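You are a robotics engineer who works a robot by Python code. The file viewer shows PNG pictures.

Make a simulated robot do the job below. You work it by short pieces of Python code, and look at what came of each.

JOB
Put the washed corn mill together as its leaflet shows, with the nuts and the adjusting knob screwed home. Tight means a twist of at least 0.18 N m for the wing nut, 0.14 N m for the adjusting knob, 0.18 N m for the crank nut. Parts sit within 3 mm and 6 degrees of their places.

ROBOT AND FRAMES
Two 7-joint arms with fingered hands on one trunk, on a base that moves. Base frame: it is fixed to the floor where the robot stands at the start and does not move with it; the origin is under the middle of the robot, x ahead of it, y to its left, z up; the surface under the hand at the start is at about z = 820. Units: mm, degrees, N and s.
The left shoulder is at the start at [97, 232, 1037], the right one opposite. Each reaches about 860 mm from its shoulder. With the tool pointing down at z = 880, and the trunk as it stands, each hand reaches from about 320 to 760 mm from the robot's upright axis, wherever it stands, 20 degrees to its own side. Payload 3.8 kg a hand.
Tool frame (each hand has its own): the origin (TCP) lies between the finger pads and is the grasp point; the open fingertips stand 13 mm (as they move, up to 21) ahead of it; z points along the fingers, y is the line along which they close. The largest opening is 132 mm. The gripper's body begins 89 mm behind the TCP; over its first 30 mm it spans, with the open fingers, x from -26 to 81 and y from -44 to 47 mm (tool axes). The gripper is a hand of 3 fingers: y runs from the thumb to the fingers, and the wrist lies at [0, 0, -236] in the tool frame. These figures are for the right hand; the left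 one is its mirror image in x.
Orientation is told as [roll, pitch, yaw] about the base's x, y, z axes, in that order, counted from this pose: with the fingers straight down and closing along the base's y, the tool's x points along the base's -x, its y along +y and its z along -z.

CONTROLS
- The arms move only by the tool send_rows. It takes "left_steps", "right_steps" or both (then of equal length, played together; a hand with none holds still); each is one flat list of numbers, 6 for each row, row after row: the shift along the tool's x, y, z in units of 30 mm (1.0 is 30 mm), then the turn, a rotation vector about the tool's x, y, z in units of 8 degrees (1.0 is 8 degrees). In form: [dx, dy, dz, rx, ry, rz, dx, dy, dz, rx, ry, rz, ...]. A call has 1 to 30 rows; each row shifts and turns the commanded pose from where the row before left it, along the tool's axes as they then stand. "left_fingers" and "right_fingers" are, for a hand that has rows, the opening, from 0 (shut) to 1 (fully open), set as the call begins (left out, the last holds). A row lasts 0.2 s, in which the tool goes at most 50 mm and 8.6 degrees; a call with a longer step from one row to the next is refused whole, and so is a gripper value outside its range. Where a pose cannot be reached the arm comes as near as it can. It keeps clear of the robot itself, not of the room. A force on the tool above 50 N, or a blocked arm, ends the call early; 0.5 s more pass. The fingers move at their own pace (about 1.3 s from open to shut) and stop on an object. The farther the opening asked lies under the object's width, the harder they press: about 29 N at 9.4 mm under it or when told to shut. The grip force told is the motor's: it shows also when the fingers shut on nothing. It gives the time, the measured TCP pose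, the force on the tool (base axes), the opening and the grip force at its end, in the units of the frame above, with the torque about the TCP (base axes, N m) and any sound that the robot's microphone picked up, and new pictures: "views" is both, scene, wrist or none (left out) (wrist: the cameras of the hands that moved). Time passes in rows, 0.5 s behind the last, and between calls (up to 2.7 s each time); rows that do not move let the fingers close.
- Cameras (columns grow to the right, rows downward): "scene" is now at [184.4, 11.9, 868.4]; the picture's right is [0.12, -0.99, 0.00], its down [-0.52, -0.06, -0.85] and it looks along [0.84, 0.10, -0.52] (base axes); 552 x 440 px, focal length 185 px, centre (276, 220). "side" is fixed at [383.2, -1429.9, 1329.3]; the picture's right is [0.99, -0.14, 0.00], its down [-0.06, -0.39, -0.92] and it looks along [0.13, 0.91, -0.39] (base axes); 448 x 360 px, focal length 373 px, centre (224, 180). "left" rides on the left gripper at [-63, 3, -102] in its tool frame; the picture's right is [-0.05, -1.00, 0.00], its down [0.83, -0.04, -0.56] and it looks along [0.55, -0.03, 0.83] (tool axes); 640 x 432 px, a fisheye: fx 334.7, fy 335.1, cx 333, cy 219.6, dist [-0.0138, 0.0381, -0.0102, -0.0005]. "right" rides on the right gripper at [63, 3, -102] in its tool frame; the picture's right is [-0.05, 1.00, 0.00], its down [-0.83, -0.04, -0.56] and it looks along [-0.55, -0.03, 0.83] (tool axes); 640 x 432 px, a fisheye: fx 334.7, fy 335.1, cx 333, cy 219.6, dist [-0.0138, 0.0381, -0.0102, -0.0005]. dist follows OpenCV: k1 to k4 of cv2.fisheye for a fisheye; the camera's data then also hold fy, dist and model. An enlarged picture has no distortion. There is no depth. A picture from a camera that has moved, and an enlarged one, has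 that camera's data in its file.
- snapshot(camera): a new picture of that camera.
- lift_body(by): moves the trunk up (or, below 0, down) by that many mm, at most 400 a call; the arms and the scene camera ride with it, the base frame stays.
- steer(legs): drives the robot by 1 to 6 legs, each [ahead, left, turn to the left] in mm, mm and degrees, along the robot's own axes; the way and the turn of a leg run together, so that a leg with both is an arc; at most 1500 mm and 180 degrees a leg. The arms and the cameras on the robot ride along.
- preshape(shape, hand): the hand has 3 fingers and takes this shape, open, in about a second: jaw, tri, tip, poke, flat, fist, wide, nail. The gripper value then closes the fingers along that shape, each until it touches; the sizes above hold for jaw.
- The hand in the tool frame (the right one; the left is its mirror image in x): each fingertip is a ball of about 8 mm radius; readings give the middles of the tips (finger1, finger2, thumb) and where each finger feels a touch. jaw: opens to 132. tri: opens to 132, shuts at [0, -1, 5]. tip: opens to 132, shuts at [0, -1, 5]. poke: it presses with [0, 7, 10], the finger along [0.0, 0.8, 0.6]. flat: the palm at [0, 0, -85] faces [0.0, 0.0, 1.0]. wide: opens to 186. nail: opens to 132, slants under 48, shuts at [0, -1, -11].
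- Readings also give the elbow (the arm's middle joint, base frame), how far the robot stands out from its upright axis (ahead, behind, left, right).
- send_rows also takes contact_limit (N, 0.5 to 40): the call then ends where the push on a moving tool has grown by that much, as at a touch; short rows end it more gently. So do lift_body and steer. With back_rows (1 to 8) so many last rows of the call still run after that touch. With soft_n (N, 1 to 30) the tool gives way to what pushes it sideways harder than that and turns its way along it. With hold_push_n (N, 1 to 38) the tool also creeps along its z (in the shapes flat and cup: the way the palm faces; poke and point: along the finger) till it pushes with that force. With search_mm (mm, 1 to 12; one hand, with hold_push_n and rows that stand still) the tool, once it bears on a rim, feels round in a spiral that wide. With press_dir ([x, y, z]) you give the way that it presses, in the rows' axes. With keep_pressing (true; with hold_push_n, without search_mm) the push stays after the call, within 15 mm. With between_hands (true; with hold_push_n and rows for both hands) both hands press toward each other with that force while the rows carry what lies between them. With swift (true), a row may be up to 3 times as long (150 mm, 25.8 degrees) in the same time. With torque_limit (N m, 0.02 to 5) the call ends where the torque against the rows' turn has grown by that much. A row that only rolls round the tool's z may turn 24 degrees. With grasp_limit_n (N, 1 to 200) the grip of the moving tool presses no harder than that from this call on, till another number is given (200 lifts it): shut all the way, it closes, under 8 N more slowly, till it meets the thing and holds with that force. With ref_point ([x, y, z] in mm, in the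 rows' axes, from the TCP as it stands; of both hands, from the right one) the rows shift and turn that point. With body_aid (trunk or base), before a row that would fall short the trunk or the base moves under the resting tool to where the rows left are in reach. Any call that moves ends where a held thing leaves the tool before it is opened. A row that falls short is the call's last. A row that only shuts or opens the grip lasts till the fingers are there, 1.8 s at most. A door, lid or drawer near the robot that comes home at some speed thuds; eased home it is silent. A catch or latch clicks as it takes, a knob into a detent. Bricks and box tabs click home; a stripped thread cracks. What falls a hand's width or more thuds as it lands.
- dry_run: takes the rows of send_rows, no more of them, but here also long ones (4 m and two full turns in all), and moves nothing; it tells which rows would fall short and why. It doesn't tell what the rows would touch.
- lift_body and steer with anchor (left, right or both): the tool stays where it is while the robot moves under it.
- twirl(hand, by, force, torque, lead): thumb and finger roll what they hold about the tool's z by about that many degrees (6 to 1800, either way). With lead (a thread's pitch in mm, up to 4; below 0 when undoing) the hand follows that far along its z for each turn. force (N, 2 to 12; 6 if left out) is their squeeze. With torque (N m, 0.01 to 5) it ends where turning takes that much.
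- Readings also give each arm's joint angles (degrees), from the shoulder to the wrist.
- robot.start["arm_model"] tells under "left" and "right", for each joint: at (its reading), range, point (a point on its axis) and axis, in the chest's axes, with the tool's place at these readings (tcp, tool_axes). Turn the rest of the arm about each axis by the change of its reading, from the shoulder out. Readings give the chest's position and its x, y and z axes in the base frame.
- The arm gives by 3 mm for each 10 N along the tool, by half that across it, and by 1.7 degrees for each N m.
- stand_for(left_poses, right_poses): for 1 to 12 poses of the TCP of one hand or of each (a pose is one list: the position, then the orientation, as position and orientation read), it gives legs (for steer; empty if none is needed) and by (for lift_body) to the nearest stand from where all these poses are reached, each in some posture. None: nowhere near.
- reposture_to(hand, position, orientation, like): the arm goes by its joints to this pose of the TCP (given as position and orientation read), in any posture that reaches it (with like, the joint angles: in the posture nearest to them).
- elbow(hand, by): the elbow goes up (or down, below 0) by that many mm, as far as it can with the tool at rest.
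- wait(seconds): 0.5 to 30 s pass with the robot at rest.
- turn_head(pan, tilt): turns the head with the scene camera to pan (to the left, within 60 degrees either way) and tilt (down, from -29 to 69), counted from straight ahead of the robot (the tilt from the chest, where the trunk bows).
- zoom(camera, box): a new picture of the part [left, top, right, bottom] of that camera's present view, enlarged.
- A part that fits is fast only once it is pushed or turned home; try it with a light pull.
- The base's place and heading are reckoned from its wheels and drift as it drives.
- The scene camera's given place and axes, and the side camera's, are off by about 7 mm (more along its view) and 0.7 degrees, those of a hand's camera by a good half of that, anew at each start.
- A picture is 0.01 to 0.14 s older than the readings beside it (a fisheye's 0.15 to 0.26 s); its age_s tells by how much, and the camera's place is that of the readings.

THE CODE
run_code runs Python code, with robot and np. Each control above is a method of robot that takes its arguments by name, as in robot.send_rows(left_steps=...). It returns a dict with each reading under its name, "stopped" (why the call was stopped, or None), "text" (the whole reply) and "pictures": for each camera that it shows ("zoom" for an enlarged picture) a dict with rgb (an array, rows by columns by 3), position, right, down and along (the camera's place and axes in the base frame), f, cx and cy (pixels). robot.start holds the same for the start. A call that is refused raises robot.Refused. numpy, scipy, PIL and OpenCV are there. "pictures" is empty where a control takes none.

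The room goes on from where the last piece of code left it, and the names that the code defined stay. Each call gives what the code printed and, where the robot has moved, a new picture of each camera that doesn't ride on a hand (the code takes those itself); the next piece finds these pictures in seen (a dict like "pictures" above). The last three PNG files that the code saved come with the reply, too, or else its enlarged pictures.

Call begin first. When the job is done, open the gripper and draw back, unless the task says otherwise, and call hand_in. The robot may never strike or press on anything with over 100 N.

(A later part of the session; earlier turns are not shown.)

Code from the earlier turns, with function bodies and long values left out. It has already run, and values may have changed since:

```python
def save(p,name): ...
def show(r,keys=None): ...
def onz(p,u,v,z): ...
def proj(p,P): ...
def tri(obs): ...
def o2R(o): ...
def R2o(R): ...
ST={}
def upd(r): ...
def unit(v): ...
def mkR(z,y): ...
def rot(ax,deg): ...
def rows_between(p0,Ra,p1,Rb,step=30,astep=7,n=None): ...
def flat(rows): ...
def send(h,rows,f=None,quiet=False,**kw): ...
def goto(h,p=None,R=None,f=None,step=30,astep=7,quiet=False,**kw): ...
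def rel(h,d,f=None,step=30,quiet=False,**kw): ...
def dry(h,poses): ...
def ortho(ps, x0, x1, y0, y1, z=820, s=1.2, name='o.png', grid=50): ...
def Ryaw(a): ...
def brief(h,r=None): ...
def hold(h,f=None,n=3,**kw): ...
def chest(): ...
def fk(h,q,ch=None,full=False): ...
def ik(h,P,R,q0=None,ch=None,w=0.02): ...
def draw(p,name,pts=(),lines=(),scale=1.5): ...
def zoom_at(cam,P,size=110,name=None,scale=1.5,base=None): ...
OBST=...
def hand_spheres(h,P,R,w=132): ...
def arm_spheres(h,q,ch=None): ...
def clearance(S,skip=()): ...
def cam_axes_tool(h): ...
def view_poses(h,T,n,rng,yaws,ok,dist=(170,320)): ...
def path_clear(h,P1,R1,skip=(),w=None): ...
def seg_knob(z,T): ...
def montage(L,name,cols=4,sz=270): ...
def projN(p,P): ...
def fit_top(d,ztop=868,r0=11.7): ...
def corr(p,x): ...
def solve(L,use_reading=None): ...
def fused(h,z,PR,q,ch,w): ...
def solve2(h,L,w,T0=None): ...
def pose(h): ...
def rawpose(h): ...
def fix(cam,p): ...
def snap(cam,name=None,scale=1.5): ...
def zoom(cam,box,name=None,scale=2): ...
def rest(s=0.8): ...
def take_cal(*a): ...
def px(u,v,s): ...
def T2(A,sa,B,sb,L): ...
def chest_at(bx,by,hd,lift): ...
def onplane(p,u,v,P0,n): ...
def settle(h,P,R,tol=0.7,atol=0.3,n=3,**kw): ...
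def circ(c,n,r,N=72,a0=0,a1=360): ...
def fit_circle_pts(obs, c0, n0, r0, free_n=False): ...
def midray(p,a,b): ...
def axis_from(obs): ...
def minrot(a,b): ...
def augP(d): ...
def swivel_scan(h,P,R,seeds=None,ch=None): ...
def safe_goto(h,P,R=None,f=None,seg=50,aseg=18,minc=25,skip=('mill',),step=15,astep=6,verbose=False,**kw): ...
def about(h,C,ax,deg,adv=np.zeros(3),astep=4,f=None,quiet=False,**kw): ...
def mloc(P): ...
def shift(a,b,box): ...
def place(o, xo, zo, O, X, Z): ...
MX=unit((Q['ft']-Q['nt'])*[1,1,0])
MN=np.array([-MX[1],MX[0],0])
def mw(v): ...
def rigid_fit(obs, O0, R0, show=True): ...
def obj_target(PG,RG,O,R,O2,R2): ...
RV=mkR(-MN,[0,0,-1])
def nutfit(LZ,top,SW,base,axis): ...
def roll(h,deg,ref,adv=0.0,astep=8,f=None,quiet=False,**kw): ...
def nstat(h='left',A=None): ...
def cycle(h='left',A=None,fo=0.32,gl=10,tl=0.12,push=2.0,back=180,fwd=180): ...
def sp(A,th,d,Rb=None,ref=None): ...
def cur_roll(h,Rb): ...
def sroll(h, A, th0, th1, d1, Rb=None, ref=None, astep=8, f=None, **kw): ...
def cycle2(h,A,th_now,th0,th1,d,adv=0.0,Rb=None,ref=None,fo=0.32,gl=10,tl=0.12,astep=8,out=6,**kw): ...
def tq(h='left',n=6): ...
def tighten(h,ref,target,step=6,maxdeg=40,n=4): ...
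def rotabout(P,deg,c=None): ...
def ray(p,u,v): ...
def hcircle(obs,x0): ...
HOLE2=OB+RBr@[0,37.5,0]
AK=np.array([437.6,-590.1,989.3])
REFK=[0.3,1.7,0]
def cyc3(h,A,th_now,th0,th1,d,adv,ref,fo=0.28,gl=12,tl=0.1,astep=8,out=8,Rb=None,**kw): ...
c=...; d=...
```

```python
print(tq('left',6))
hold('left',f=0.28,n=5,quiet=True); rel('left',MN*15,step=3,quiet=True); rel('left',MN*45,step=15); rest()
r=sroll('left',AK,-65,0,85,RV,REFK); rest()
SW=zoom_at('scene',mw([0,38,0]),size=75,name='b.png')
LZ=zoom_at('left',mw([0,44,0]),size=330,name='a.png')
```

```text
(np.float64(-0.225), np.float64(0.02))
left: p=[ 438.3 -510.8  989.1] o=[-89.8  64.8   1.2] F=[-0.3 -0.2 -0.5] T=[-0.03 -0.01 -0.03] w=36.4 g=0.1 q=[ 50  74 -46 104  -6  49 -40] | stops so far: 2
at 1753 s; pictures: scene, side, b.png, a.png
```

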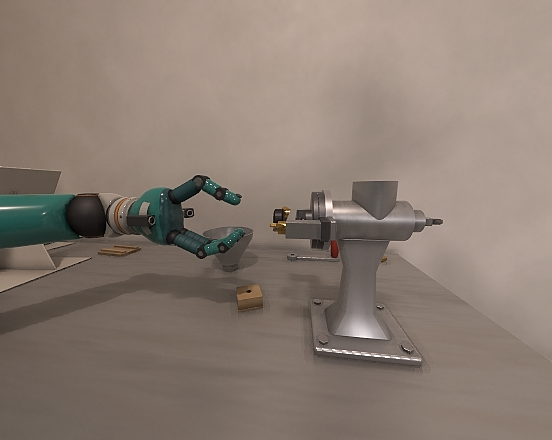

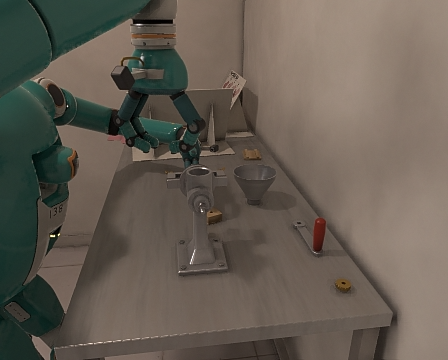

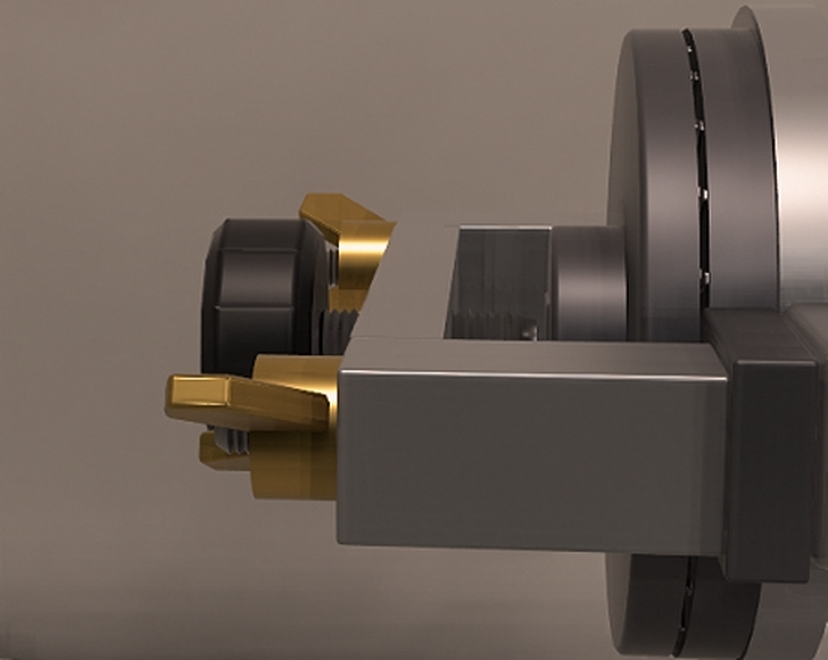

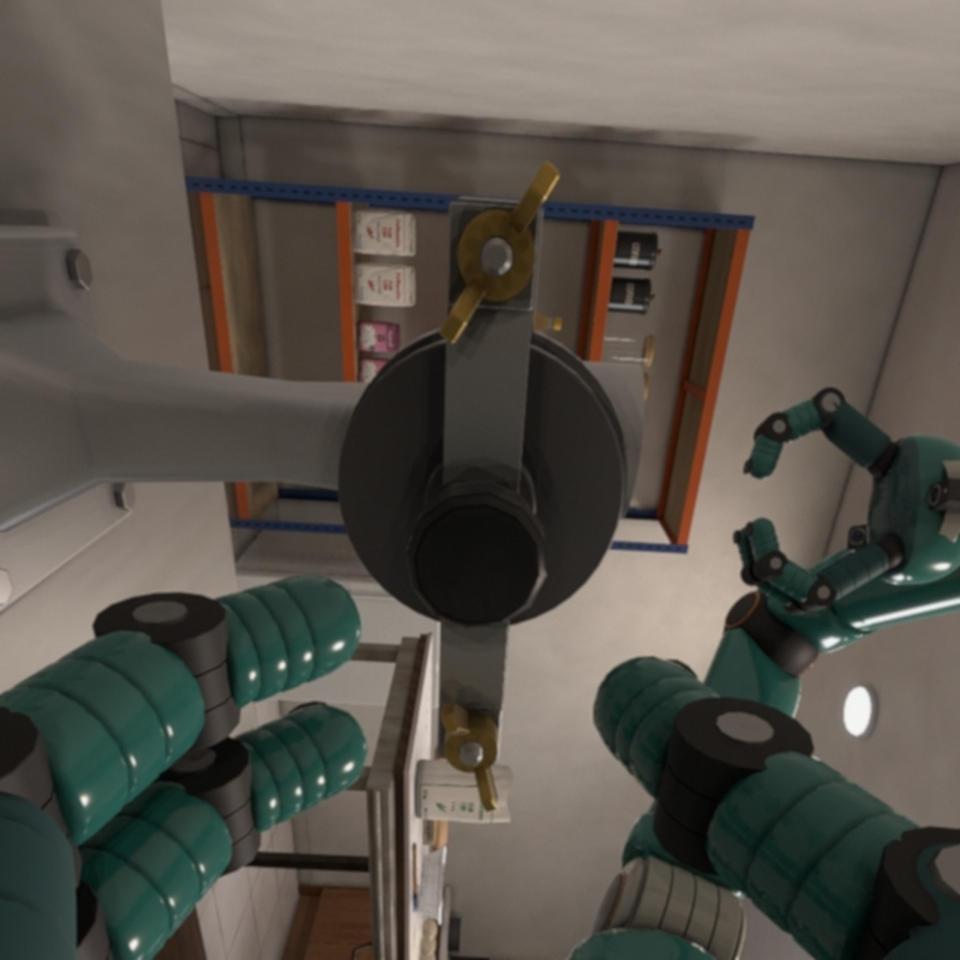

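```python
MC=np.array([437.6,-590.1,989.5])-MN*45.5; print(MC)
r=rel('left',[-20,40,30],step=20)
r=safe_goto('left',np.array([365,-400,1090.]),Ryaw(0),f=0.3)
RC=mkR(MN,np.cross(MN,[0,0,1.])); print(RC.round(2), R2o(RC))
def best_ik(h,P,R,ch,seeds):
    out=[]
    for s in seeds:
        q,e=ik(h,P,R,q0=np.array(s,float),ch=ch)
        if e<1:
            S=arm_spheres(h,q,ch); out.append((q.round(0),clearance(S)))
    return out
seeds=[[100,80,-70,80,100,-80,0],[40,70,-30,100,30,-50,0],[60,100,-40,90,60,-90,0],[20,60,0,100,0,-80,-90]]
for st in [(-19,-577,28),(-19,-619,0),(-19,-640,15),(-35,-717,0),(-50,-750,15)]:
    ch=chest_at(*st,103); print(st)
    for P in [mw([0,-137,-65]),mw([0,-190,-65])]:
        for o in best_ik('right',P,RC,ch,seeds)[:3]: print('   ',o)
        print()
```

```text
[ 438.41 -635.59  989.5 ]
left: p=[ 415.6 -464.9 1020.9] o=[-89.6   0.2   1.3] F=[-1.2  0.2 -1.2] T=[0.02 0.   0.  ] w=36.4 g=0.1 q=[ 33  73 -20 107 -18  55 -91] | stops so far: 2
left: p=[ 365.8 -399.1 1090.1] o=[ 0.1 -0.3 -0.4] F=[-0.1  0.  -0.1] T=[ 0.    0.03 -0.02] w=38.6 g=0.0 q=[102  80 -48 120 -65 108 -18] | stops so far: 2
   elbow [251.6, -140.9, 1224.9] (177.2, 'leaf2')
solution.py:74: UserWarning: Gimbal lock detected. Setting third angle to zero since it is not possible to uniquely determine all angles.
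[[ 0.    1.   -0.02]
 [-0.    0.02  1.  ]
 [ 1.    0.    0.  ]] [88.98 90.    0.  ]
(-19, -577, 28)
    (array([ -6.,  37.,  39.,  99., 133., -89.,  11.]), (44.5, 'table'))
    (array([ -6.,  37.,  39.,  99., 133., -89.,  11.]), (42.9, 'table'))
    (array([  -9.,  105.,  -36.,   99., -146.,  -79.,  -63.]), (147.9, 'table'))

    (array([-10., 105., -39.,  90.,  34.,  89., 118.]), (169.6, 'table'))
    (array([ -8.,  41.,  42.,  91., 138., -95.,   7.]), (70.7, 'table'))
    (array([ -12.,  105.,  -37.,   90., -147.,  -89.,  -62.]), (169.5, 'table'))

(-19, -619, 0)
    (array([ 34.,  42.,  -8.,  86., 131., -78.,   9.]), (92.0, 'table'))
    (array([ 33.,  35.,   1.,  86., 123., -84.,  13.]), (57.4, 'table'))
    (array([ 33.,  38.,  -2.,  86., 126., -82.,  12.]), (69.7, 'table'))

    (array([ 33.,  45.,  -4.,  80., 134., -86.,   6.]), (111.5, 'table'))
    (array([ 33.,  40.,   3.,  80., 128., -90.,  10.]), (84.6, 'table'))
    (array([ 33.,  42.,   0.,  80., 130., -88.,   9.]), (94.3, 'table'))

(-19, -640, 15)
    (array([ 12.,  46.,  10., 100., 133., -73.,   9.]), (96.1, 'table'))
    (array([ 14.,  36.,  17., 100., 124., -81.,  16.]), (67.9, 'table'))
    (array([ 13.,  38.,  16., 100., 126., -79.,  15.]), (77.9, 'table'))

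    (array([  8.,  53.,   9.,  94., 143., -76.,   2.]), (138.0, 'table'))
    (array([ 12.,  40.,  22.,  94., 128., -87.,  13.]), (91.8, 'table'))
    (array([ 12.,  41.,  20.,  94., 130., -85.,  12.]), (99.4, 'table'))

(-35, -717, 0)
    (array([ 40.,  37., -18.,  88., 127., -66.,  11.]), (101.6, 'table'))
    (array([ 38.,  27.,  -6.,  88., 115., -76.,  17.]), (89.2, 'table'))
    (array([ 39.,  31., -11.,  88., 119., -72.,  15.]), (94.2, 'table'))

    (array([ 38.,  39., -12.,  85., 129., -74.,   9.]), (137.1, 'table'))
    (array([ 37.,  31.,  -2.,  85., 119., -81.,  15.]), (120.5, 'table'))
    (array([ 37.,  34.,  -6.,  85., 122., -78.,  13.]), (130.3, 'table'))

(-50, -750, 15)
    (array([ 25.,  42.,  -5.,  99., 126., -60.,  13.]), (106.8, 'table'))
    (array([ 25.,  31.,   5.,  99., 114., -70.,  20.]), (92.6, 'table'))
    (array([ 24.,  39.,  -2.,  99., 123., -62.,  15.]), (103.1, 'table'))

    (array([ 21.,  44.,   2.,  97., 129., -67.,  11.]), (142.8, 'table'))
    (array([ 22.,  34.,  11.,  97., 118., -76.,  17.]), (130.3, 'table'))
    (array([ 21.,  37.,   8.,  97., 122., -73.,  15.]), (134.9, 'table'))
at 1759 s; pictures: scene, side
```

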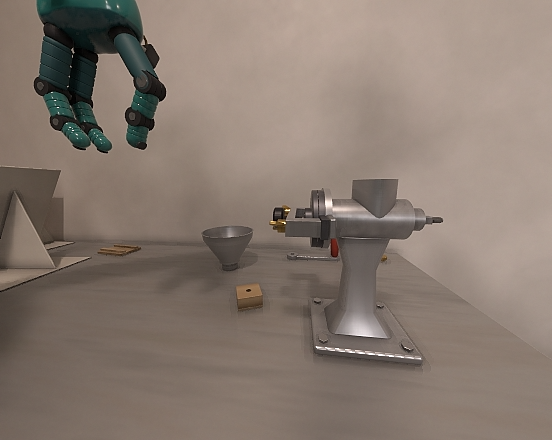

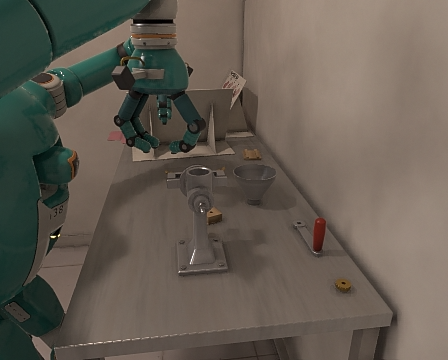

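```python
r=robot.steer(legs=[[0,35,0],[0,0,29]]); upd(r); print(r['stopped'],r['robot x, y, heading']); brief('right')
r=robot.turn_head(pan=-35,tilt=15); upd(r)
OBST['crank']=([695,-725,820],[735,-565,915]); OBST['mill']=([365,-795,820],[515,-560,1045])
r=safe_goto('right',np.array([620,-660,1100.]),Ryaw(20),f=0.25,seg=70)
r=safe_goto('right',np.array([700,-650,960.]),Ryaw(-88),seg=60,minc=15); rest()
RZ=zoom_at('right',np.array([714,-640,835.]),size=330,name='a.png')
S1=zoom_at('scene',np.array([714,-640,850.]),size=70,name='b.png')
```

```text
None [-20.6, -581.0, 27.4]
right: p=[ 458.9 -627.2 1149.9] o=[-0.1 -0.3 89.9] F=[-0.8 -0.5  0.8] T=[ 0.    0.   -0.01] w=26.1 g=0.0 q=[ 124   85  -69  108  120 -107  -96] | stops so far: 2
right: p=[ 620.8 -661.3 1100.1] o=[-0.1  0.2 20.2] F=[-0.8  0.  -0.4] T=[ 0.   -0.03 -0.01] w=30.4 g=0.1 q=[ 117   79  -79   78  106 -103  -56] | stops so far: 2
   elbow [427.8, -875.3, 1263.2] (126.7, 'mill')
right: p=[ 700.5 -648.7  959.7] o=[  0.2   0.  -88.7] F=[-0.7  0.2 -0.3] T=[-0.02  0.    0.01] w=30.4 g=0.0 q=[107  68 -90  60 106 -86  40] | stops so far: 2
   elbow [458.0, -824.7, 1213.4] (93.5, 'mill')
at 1775 s; pictures: scene, side, a.png, b.png
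```

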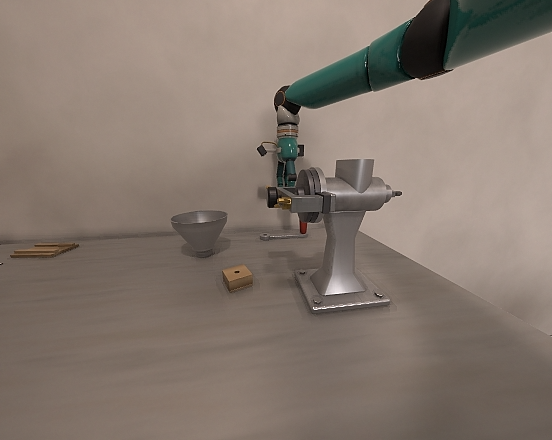

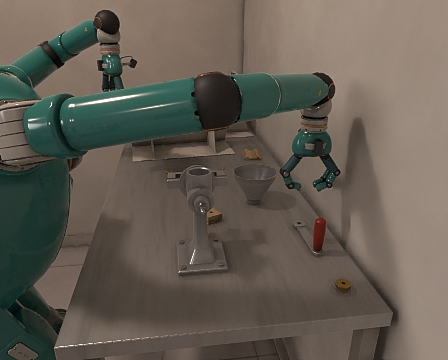

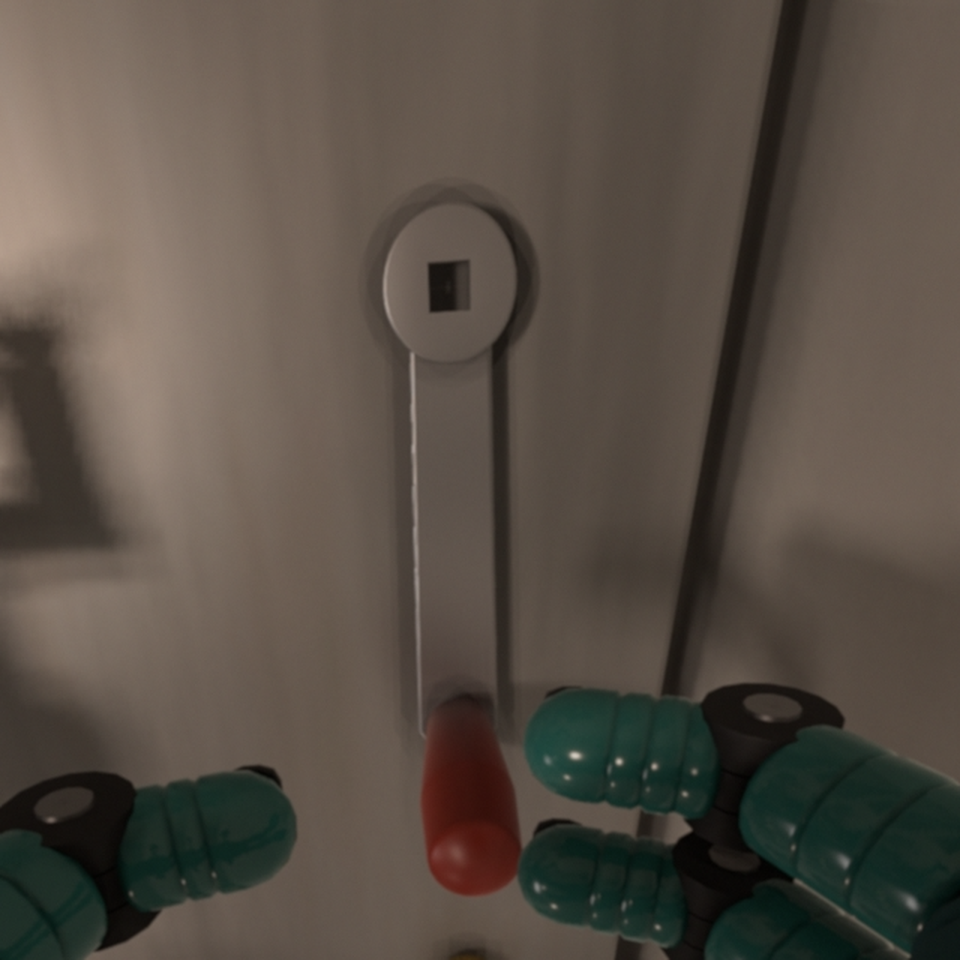

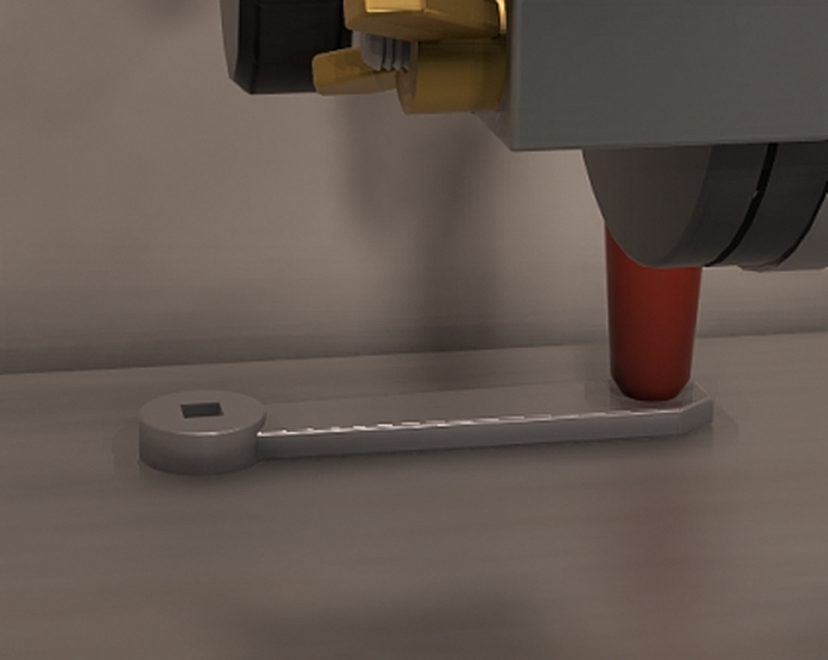

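```python
T2(RZ,1.5,S1,1.5,{'h1':((428,263),(183,417)),'h2':((469,260),(180,405)),'h3':((470,310),(218,403)),'h4':((430,313),(222,415)),'armL':((412,353),(258,433))})
for n,uv in dict(L1=(411,353),R1=(492,346),L2=(419,700),R2=(496,700)).items(): print(n,onz(RZ,*px(*uv,1.5),827.5))
print('hub',onz(RZ,*px(383,285,1.5),831),onz(RZ,*px(517,283,1.5),831))
pl=np.array([703,-620,820.])
for uv in [(262,433),(262,459),(450,424),(450,449),(680,409),(680,435)]: print(onplane(S1,*px(*uv,1.5),pl,np.array([1.,0,0])).round(1))
pl=np.array([715,-620,820.])
for uv in [(610,378),(692,375),(606,240),(700,270),(712,405),(139,420),(266,410)]: print('h',onplane(S1,*px(*uv,1.5),pl,np.array([1.,0,0])).round(1))
print('top',onz(RZ,*px(474,858,1.5),907))
```

```text
h1 [ 706.97 -577.67  831.98] [0.23, 0.23]
h2 [ 717.14 -577.41  831.74] [0.34, 0.34]
h3 [ 717.67 -587.71  831.56] [0.28, 0.28]
h4 [ 707.44 -588.02  831.81] [0.2, 0.2]
armL [ 702.7  -596.96  827.99] [0.29, 0.29]
L1 [ 702.46 -596.68  827.5 ]
R1 [ 724.06 -595.6   827.5 ]
L2 [ 703.38 -698.98  827.5 ]
R2 [ 729.84 -699.6   827.5 ]
hub [ 695.63 -581.63  831.  ] [ 729.44 -582.03  831.  ]
[ 703.  -598.3  827.8]
[ 703.  -598.2  820.5]
[ 703.  -648.6  827.6]
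[ 703.  -648.6  820.5]
[ 703.  -711.5  828.4]
[ 703.  -711.8  821. ]
h [ 715.  -695.1  834. ]
h [ 715.  -718.2  833.7]
h [ 715.  -693.   873.2]
h [ 715.  -719.3  863.7]
h [ 715.  -724.2  824.6]
h [ 715.  -566.6  828.8]
h [ 715.  -600.6  829.8]
top [ 716.27 -705.91  907.  ]
at 1775 s; pictures: none, as the robot has not moved
```

```python
CH=np.array([712.3,-582.7,819.7]); RCg=Ryaw(-88.3)
armdir=-RCg[:,0]; PIV=CH+armdir*141.5; axr=np.cross([0,0,1.],armdir); print(armdir,axr,PIV)
PTc=CH-RCg@np.array([0,1.0,0])+[0,0,-2.3]
path=[(PTc+[0,0,30],RCg),(PTc,RCg)]
for th in range(10,81,10):
    D=rot(axr,th); path.append((PIV+D@(PTc-PIV),D@RCg))
print(path[-1][0],path[-1][1].round(2))
path+= [(np.array([714,-730,1010.]),RC),(np.array([700,-860,1010.]),RC),(np.array([560,-860,1000.]),RC),(np.array([442,-850,990.]),RC),(np.array([441,-775,990.]),RC)]
dry('right',path)
q=np.array(ST['right_joint angles'])
for P,R in path:
    q,e=ik('right',P,R,q0=q); S=arm_spheres('right',q); print(P.round(0),q.round(0),round(float(e),1),clearance(S))
```

```text
[ 0.03 -1.   -0.  ] [ 1.    0.03 -0.  ] [ 716.5  -724.14  819.7 ]
[ 714.7  -697.34  958.65] [[-0.01  1.   -0.03]
 [ 0.17  0.03  0.98]
 [ 0.98 -0.   -0.17]]
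right hand would fall short: row 12, 13 (row 12: the arm is stretched; short by 120.0 mm and 0.0 degrees; another posture of the arm reaches the last pose; with body_aid the robot looks for a place from which the rows are in reach)
right fingertips at the last pose, as now bent (base frame): [[465.0, -788.0, 1003.0], [465.0, -787.0, 979.0], [416.0, -790.0, 991.0]]
[ 711. -583.  847.] [ 97.  52. -88.  45. 103. -78.  39.] 0.0 (34.1, 'mill')
[ 711. -583.  817.] [ 94.  49. -85.  42. 101. -76.  38.] 0.0 (11.7, 'mill')
[ 711. -584.  842.] [ 91.  57. -78.  50. 104. -74.  36.] 0.0 (21.6, 'mill')
[ 712. -590.  866.] [ 86.  63. -69.  55. 108. -72.  32.] 0.0 (21.9, 'mill')
[ 712. -601.  888.] [ 79.  67. -57.  57. 112. -72.  28.] 0.0 (20.9, 'mill')
[ 712. -614.  909.] [ 70.  68. -42.  56. 115. -74.  22.] 0.0 (27.6, 'mill')
[ 713. -631.  927.] [ 62.  66. -27.  54. 117. -77.  16.] 0.0 (37.0, 'mill')
[ 713. -651.  941.] [ 57.  63. -14.  49. 118. -83.  11.] 0.0 (46.3, 'mill')
[ 714. -674.  952.] [ 56.  60.  -4.  41. 120. -89.   4.] 0.0 (42.2, 'mill')
[ 715. -697.  959.] [ 59.  58.   1.  27. 123. -97.  -4.] 0.0 (27.2, 'mill')
[ 714. -730. 1010.] [  62.   60.    7.   18.  125. -104.   -4.] 0.0 (29.1, 'mill')
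[ 700. -860. 1010.] [  56.   68.   30.   11.  107. -114.   -7.] 25.3 (65.3, 'mill')
[ 560. -860. 1000.] [  12.   57.   40.   65.  138. -103.   10.] 0.0 (112.6, 'table')
[ 442. -850.  990.] [ -8.  43.  51.  94. 141. -97.  15.] 0.0 (93.5, 'table')
[ 441. -775.  990.] [ -3.  37.  47. 106. 134. -89.  22.] 0.0 (50.7, 'table')
at 1775 s; pictures: scene, side
```

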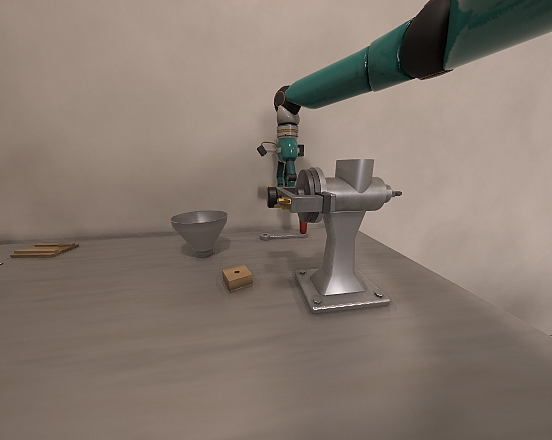

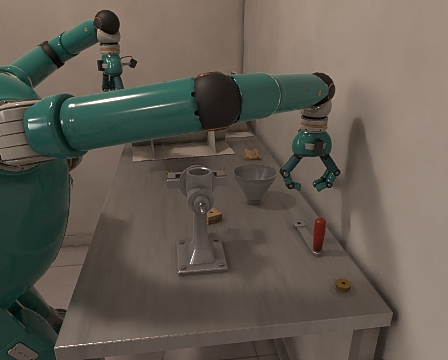

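```python
OBST['mill']=([408,-770,820],[470,-618,1042]); OBST['mill2']=([368,-645,975],[510,-560,1008]); OBST['mill3']=([425,-795,975],[457,-765,1005])
r=goto('right',PTc+[0,0,75],RCg,f=0.345,step=15); 
r=goto('right',PTc+[0,0,25],RCg,step=8,contact_limit=4); settle('right',PTc+[0,0,25],RCg,tol=0.7); rest()
print(ST['right_fingertips'],ST['right_elbow'],clearance(arm_spheres('right',np.array(ST['right_joint angles']))))
RZ=zoom_at('right',CH+[0,0,12],size=260,name='a.png')
```

```text
right: p=[ 709.2 -585.8  893.1] o=[  0.   -0.1 -88. ] F=[-0.8 -0.3 -0.4] T=[-0.02  0.06  0.01] w=43.1 g=0.1 q=[102  54 -89  48 104 -81  40] | stops so far: 2
right: p=[ 711.1 -582.8  844.2] o=[ -0.1   0.1 -88.5] F=[-0.2  0.7  0. ] T=[-0.02 -0.03 -0.05] w=43.1 g=0.1 q=[ 98  51 -91  44 105 -76  39] | stops so far: 2
err [0.36 0.69 0.18] [-0.05 -0.01  0.2 ]
[[12.5, 30.6, -11.6], [-12.1, 29.2, -9.8], [0.5, -32.5, -12.3]] [469.6, -746.5, 1141.5] (40.3, 'mill')
at 1781 s; pictures: scene, side, a.png
```

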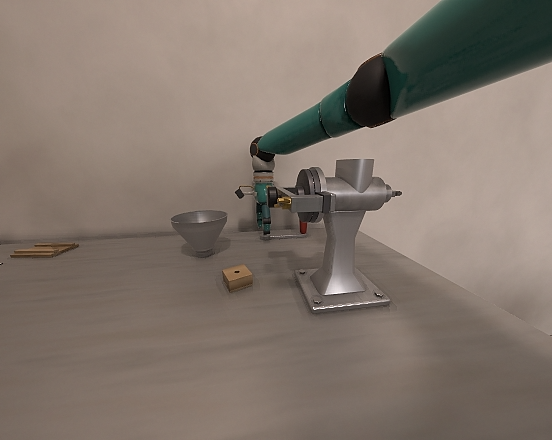

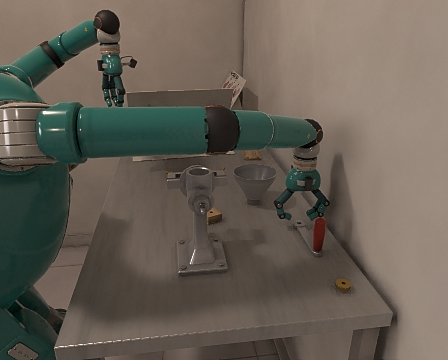

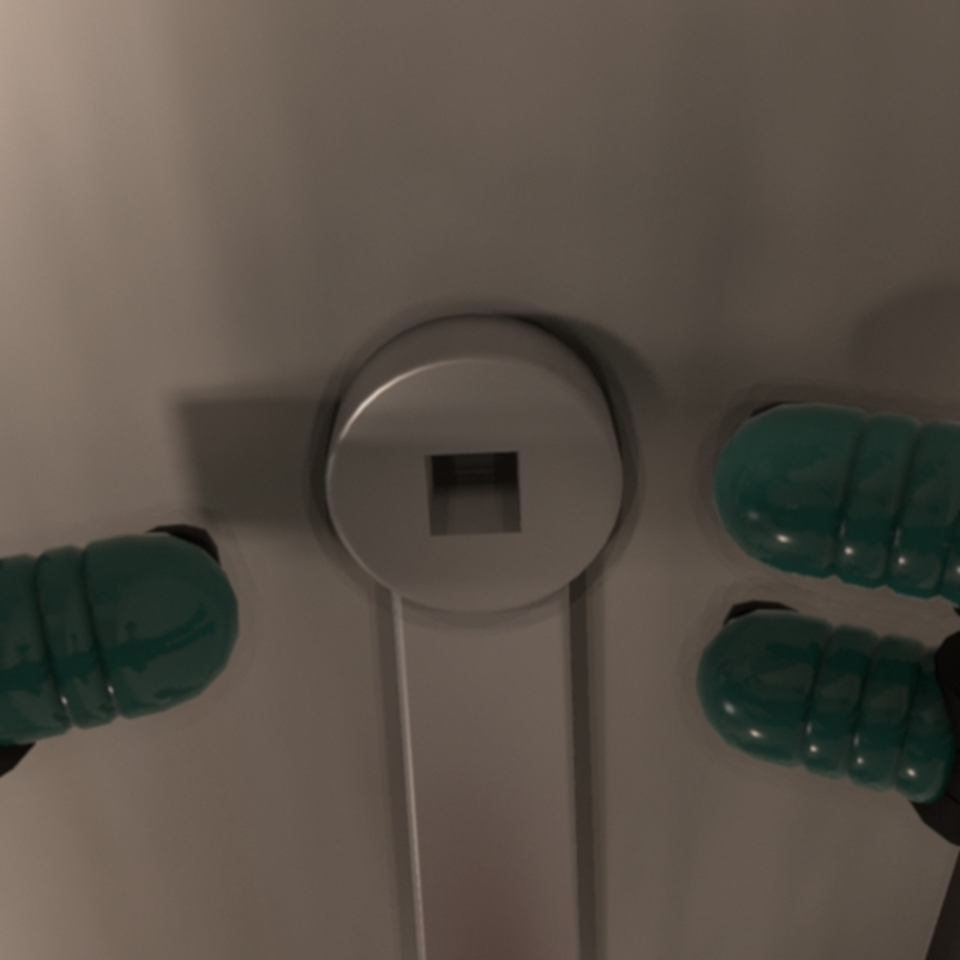

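```python
H=onz(RZ,*px(474,494,1.5),831.8); print(H); CH=np.array([H[0],H[1],819.7]); PIV=CH+armdir*141.5; PTc=CH-RCg@np.array([0.3,1.0,0])+[0,0,-2.3]
r=robot.elbow(hand='right',by=25); upd(r); print(r['right_elbow']); rest()
settle('right',PTc+[0,0,25],RCg,tol=0.7)
r=goto('right',PTc+[0,0,3.5],RCg,step=2.5,contact_limit=3)
r=hold('right',n=8,hold_push_n=3); rest(); print(pose('right')[0]-PTc,ST['right_elbow'])
r=hold('right',f=0.0,n=8,hold_push_n=3,grasp_limit_n=10); rest()
r=hold('right',f=0.0,n=4,grasp_limit_n=22); rest(); print(pose('right')[0]-PTc, r['right_fingertips'])
PG,RG=pose('right')
RZg=zoom_at('right',PG+RG@[0,0,-14],size=260,name='a.png')
```

```text
[ 711.95 -582.73  831.8 ]
[471.5, -736.0, 1166.6]
err [ 0.44 -1.05 -0.9 ] [-0.06  0.02 -0.24]
right: p=[ 710.9 -583.1  822.2] o=[  0.   0. -88.] F=[ 0.4 -0.2 -0.8] T=[ 0.02  0.   -0.01] w=43.1 g=0.0 q=[ 103   50 -108   44  119  -69   35] | stops so far: 2
right: p=[ 710.9 -583.5  817.9] o=[  0.1   0.  -88.1] F=[-0.5 -0.8  2.9] T=[ 0.01 -0.04 -0.02] w=44.1 g=0.0 q=[ 102   49 -108   43  119  -69   35] | right_touch: [[11.1, 27.0, -3.1], [-11.3, 26.2, -3.4], [-0.3, -31.6, -3.3]] | stops so far: 2
[ 0.38 -0.92 -0.16] [470.6, -734.0, 1147.7]
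right: p=[ 711.3 -583.2  817.1] o=[  0.1   0.  -88.1] F=[ 0.  -0.7  2.3] T=[ 0.01 -0.09 -0.01] w=27.0 g=10.1 q=[ 102   49 -108   43  119  -69   35] | right_touch: [[8.3, 16.6, -6.1], [-8.0, 16.3, -7.0], [0.0, -18.1, -12.4]] | stops so far: 2
right: p=[ 711.4 -583.1  817.3] o=[  0.2   0.2 -88.1] F=[-0.2 -0.4  4.9] T=[ 0.01 -0.12 -0.03] w=25.7 g=21.7 q=[ 102   49 -108   43  119  -69   35] | right_touch: [[8.0, 17.3, -5.3], [-6.9, 15.0, -5.1], [0.4, -17.1, -9.8]] | stops so far: 2
[ 0.64 -0.18  0.68] [[12.5, 19.3, -10.7], [-12.0, 19.8, -10.6], [0.0, -22.7, -12.8]]
at 1795 s; pictures: scene, side, a.png
```

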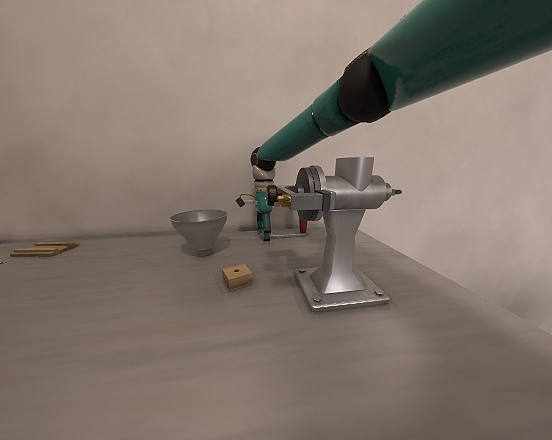

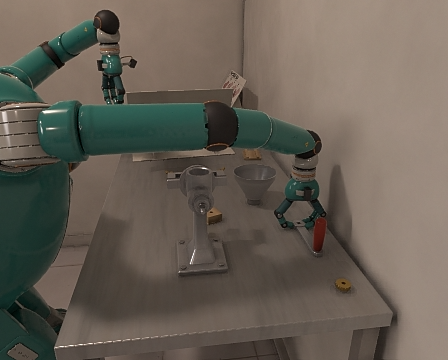

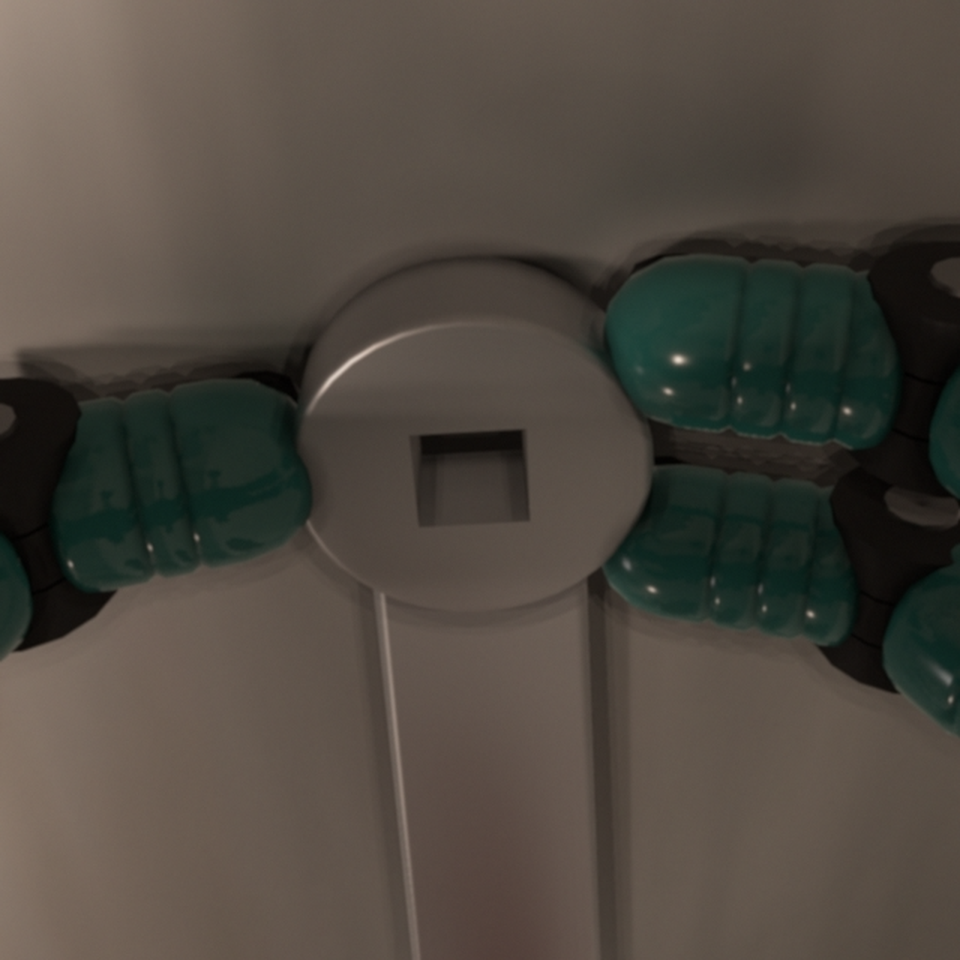

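```python
r=rel('right',[0,0,1.2]); rest(0.5)
def hubpic(name):
    P,R=pose('right'); return zoom_at('right',P+R@[0,0,-14],size=260,name=name)
for i in range(2):
    r=about('right',PIV,axr,15,astep=2.5,contact_limit=8); print('   ',r['right_elbow'],clearance(arm_spheres('right',np.array(ST['right_joint angles']))))
    if r['stopped']: break
rest(0.5); print(ST['right_mean force'],ST['right_ft_torque'])
RZ=hubpic('a.png')
S=zoom_at('side',np.array([714,-670,880.]),size=130,name='c.png',scale=2)
```

```text
right: p=[ 711.7 -582.9  817.6] o=[  0.    0.1 -88.1] F=[-1.1 -0.8  2.4] T=[ 0.04 -0.09 -0.01] w=25.5 g=22.6 q=[ 102   49 -108   42  119  -69   35] | right_touch: [[7.8, 15.1, -4.9], [-6.3, 15.2, -5.4], [-0.3, -17.0, -10.6]] | stops so far: 2
right: p=[ 711.7 -586.3  852.4] o=[ -0.3  15.3 -88.2] F=[-0.1 -0.1 -1.3] T=[0.   0.01 0.02] w=24.9 g=22.1 q=[100  61 -99  53 125 -64  30] | right_touch: [[7.4, 15.3, -4.9], [-6.2, 15.8, -5.0], [0.7, -17.5, -9.4]] | stops so far: 2
    [467.6, -798.0, 1161.9] (65.5, 'mill')
right: p=[ 711.1 -600.1  887.2] o=[ -0.2  30.2 -88.2] F=[ 0.5  0.  -0.9] T=[-0.02  0.    0.01] w=24.9 g=22.1 q=[ 95  70 -90  57 135 -62  20] | right_touch: [[6.7, 15.5, -4.7], [-8.0, 14.5, -5.3], [-0.2, -17.2, -11.1]] | stops so far: 2
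    [462.3, -852.7, 1162.1] (76.6, 'mill')
[-0.19, 0.51, -0.41] [-0.01, -0.01, 0.01]
at 1800 s; pictures: scene, side, a.png, c.png
```

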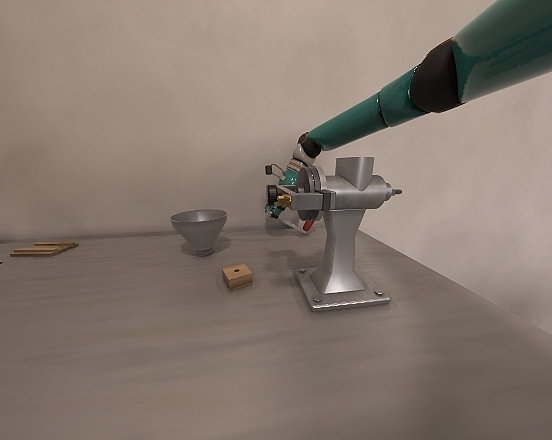

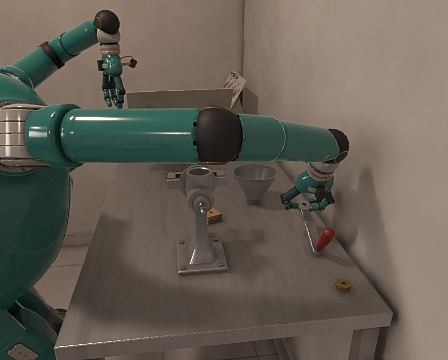

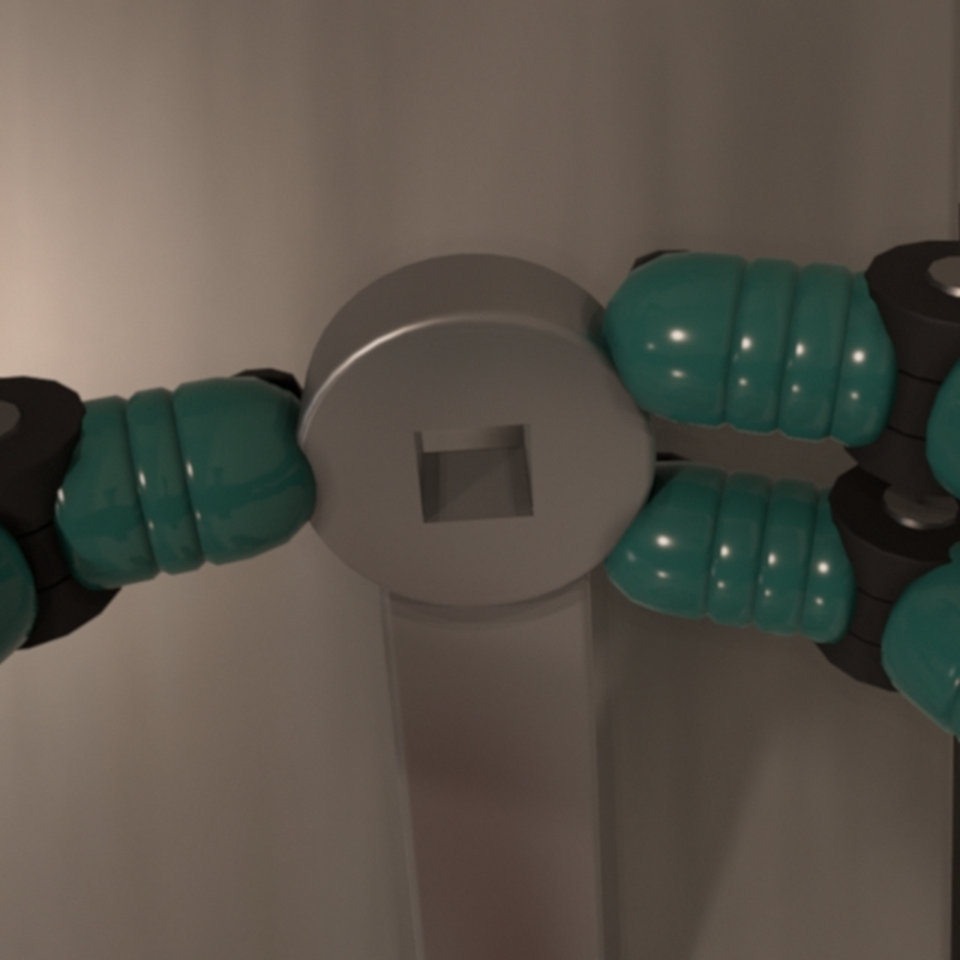

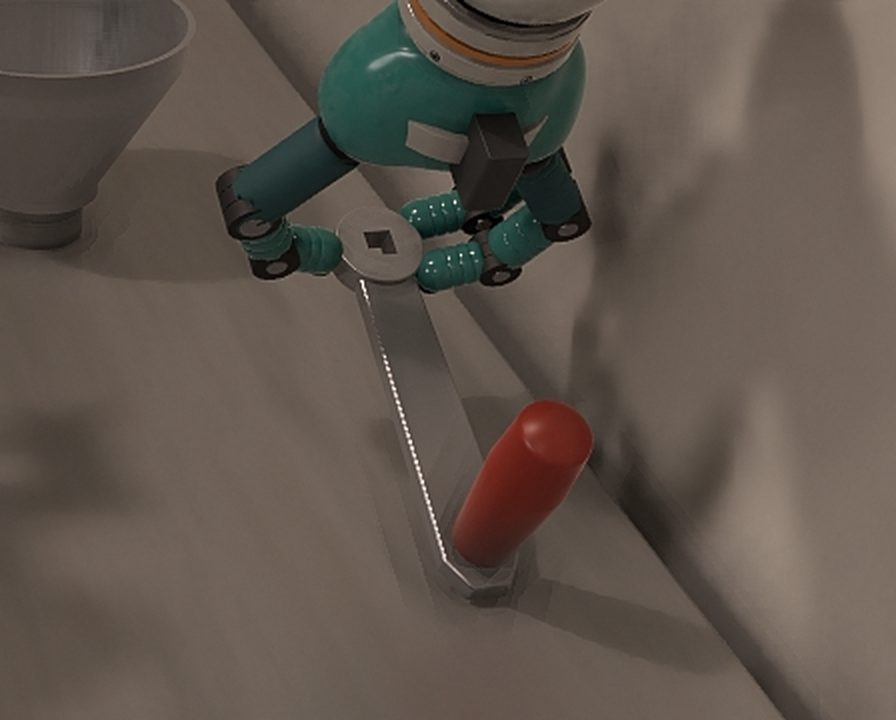

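```python
for i in range(3):
    r=about('right',PIV,axr,16,astep=2.7,contact_limit=8); print('   ',r['right_elbow'],clearance(arm_spheres('right',np.array(ST['right_joint angles']))))
    if r['stopped']: break
if not r['stopped']:
    r=rel('right',[-20,0,25],step=6)
rest(0.5); print(ST['right_mean force'],tq('right',2),ST['right_ft_torque'])
RZ=hubpic('a.png')
P,R=pose('right')
path=[(np.array([630,-730,1000.]),R),(np.array([560,-830,1000.]),RC),(np.array([480,-850,995.]),RC),(np.array([441,-830,990.]),RC),(np.array([441,-775,990.]),RC)]
dry('right',path)
```

```text
right: p=[ 712.8 -624.4  919.1] o=[  0.2  46.2 -87.9] F=[-0.4  0.  -0.6] T=[ 0.01  0.03 -0.05] w=24.5 g=21.8 q=[ 85  76 -79  56 149 -64   7] | right_touch: [[7.3, 14.8, -4.4], [-7.1, 14.3, -5.2], [0.0, -17.1, -10.2]] | stops so far: 2
    [444.9, -895.6, 1144.6] (91.3, 'mill')
right: p=[ 713.3 -655.4  943.8] o=[  0.2  62.2 -88. ] F=[ 0.4  0.5 -0.3] T=[ 0.01  0.01 -0.05] w=24.9 g=21.9 q=[ 68  75 -54  49 154 -73  -2] | right_touch: [[6.6, 15.2, -4.4], [-6.9, 14.8, -5.2], [-0.5, -17.3, -11.7]] | stops so far: 2
    [428.7, -915.3, 1103.2] (96.4, 'mill3')
right: p=[ 714.3 -692.5  958.4] o=[  1.3  78.2 -87. ] F=[ 1.8 -1.2  1. ] T=[ 0.03 -0.01 -0.01] w=24.7 g=21.4 q=[ 61  68 -39  33 159 -87 -10] | right_touch: [[7.1, 15.3, -5.7], [-7.2, 14.1, -4.7], [-0.9, -17.5, -11.6]] | stops so far: 2
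    [426.5, -904.5, 1062.0] (66.5, 'mill3')
right: p=[ 696.4 -691.5  982.3] o=[  1.   78.2 -87.2] F=[ 0.   0.  -2.4] T=[ 0.12 -0.01 -0.01] w=24.9 g=22.0 q=[ 50  69 -18  47 148 -83  -1] | right_touch: [[6.7, 14.1, -3.5], [-8.1, 14.1, -7.4], [-1.9, -18.2, -11.4]] | stops so far: 2
[0.13, 0.03, -2.49] (np.float64(0.006), np.float64(0.004)) [0.07, 0.01, 0.03]
every row is in reach
right fingertips at the last pose, as now bent (base frame): [[459.0, -786.0, 1003.0], [458.0, -786.0, 979.0], [416.0, -787.0, 991.0]]
at 1809 s; pictures: scene, side, a.png
```

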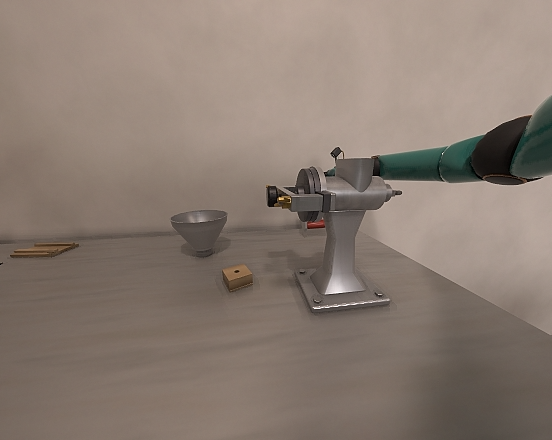

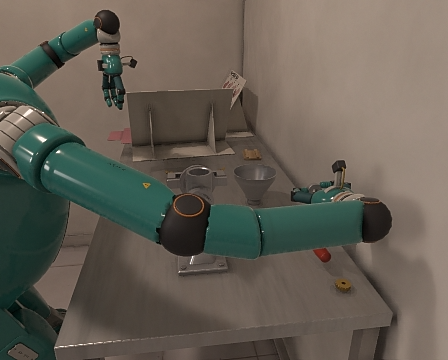

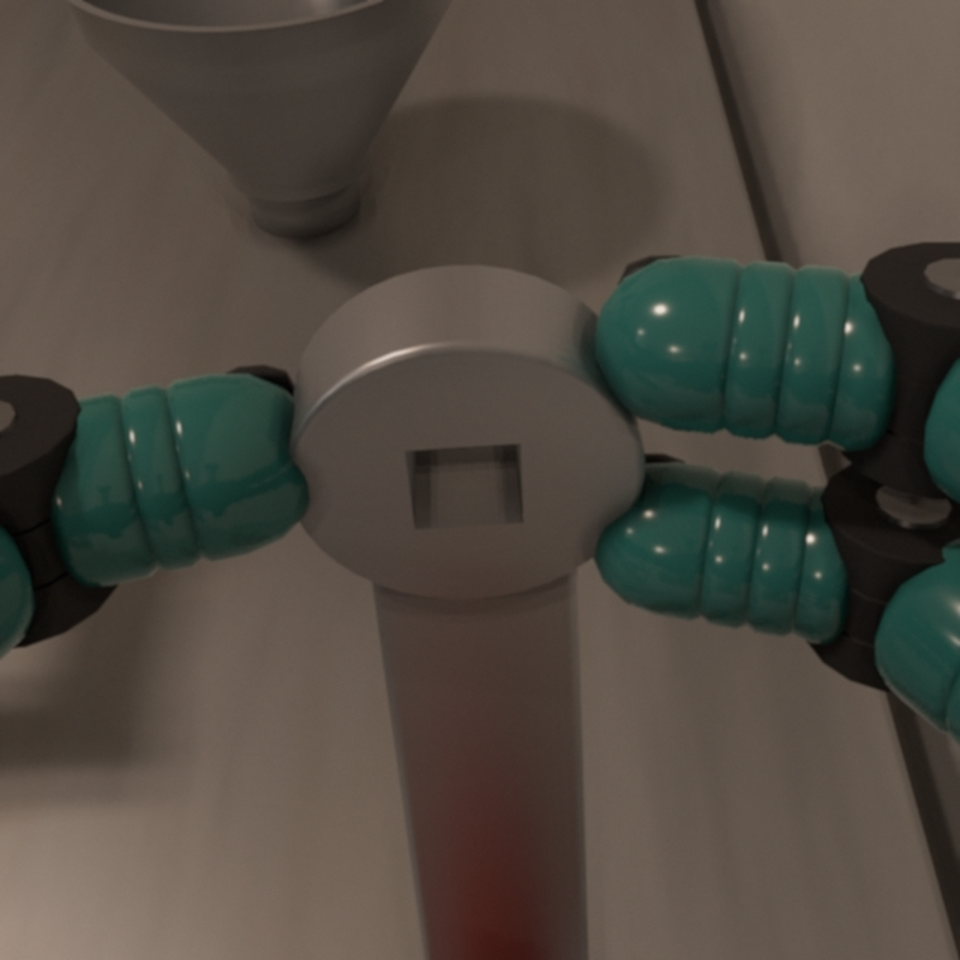

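```python
RC78=rot(MX,-12)@RC
r=safe_goto('right',np.array([630,-735,1000.]),RC78,seg=90,skip=('mill','mill2','mill3'))
r=safe_goto('right',np.array([560,-830,1000.]),RC78,seg=120,skip=('mill','mill2','mill3'))
r=safe_goto('right',mw([0,-185,0]),RC78,seg=130,skip=('mill','mill2','mill3')); rest(0.5)
PG,RG=pose('right')
RZ=zoom_at('right',mw([0,-170,-10]),size=260,name='a.png')
S1=zoom_at('scene',mw([0,-185,-55]),size=130,name='b.png')
S2=zoom_at('scene',mw([0,-165,0]),size=45,name='c.png')
```

```text
right: p=[ 626.9 -734.8 1000. ] o=[ -1.3  77.9 -89.7] F=[ 0.5  0.  -3.2] T=[ 0.1  -0.01  0.  ] w=24.8 g=22.5 q=[ 24  70  11  71 142 -81  10] | right_touch: [[7.5, 14.2, -3.4], [-8.7, 14.8, -6.8], [-1.3, -18.3, -11.4]] | stops so far: 2
   elbow [336.9, -1005.7, 1022.0] (148.6, 'mill3')
right: p=[ 560.8 -832.1 1002.5] o=[  0.6  78.2 -88.3] F=[-0.8  0.3 -1.9] T=[ 0.09 -0.06 -0.02] w=24.8 g=22.4 q=[  2  68  33  76 143 -90   8] | right_touch: [[7.6, 13.6, -3.7], [-7.8, 15.4, -7.2], [-0.9, -18.0, -10.6]] | stops so far: 2
   elbow [268.5, -1051.1, 1019.3] (173.2, 'table')
right: p=[ 440.  -821.5  989.8] o=[  0.7  78.  -88.3] F=[ 0.   0.3 -3.4] T=[ 0.11  0.   -0.02] w=24.7 g=21.8 q=[-20  54  47 104 143 -84  12] | right_touch: [[6.4, 14.3, -4.3], [-8.9, 14.7, -7.0], [-1.0, -17.1, -10.5]] | stops so far: 2
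   elbow [145.8, -1078.7, 998.0] (171.0, 'table')
at 1816 s; pictures: scene, side, a.png, b.png, c.png
```

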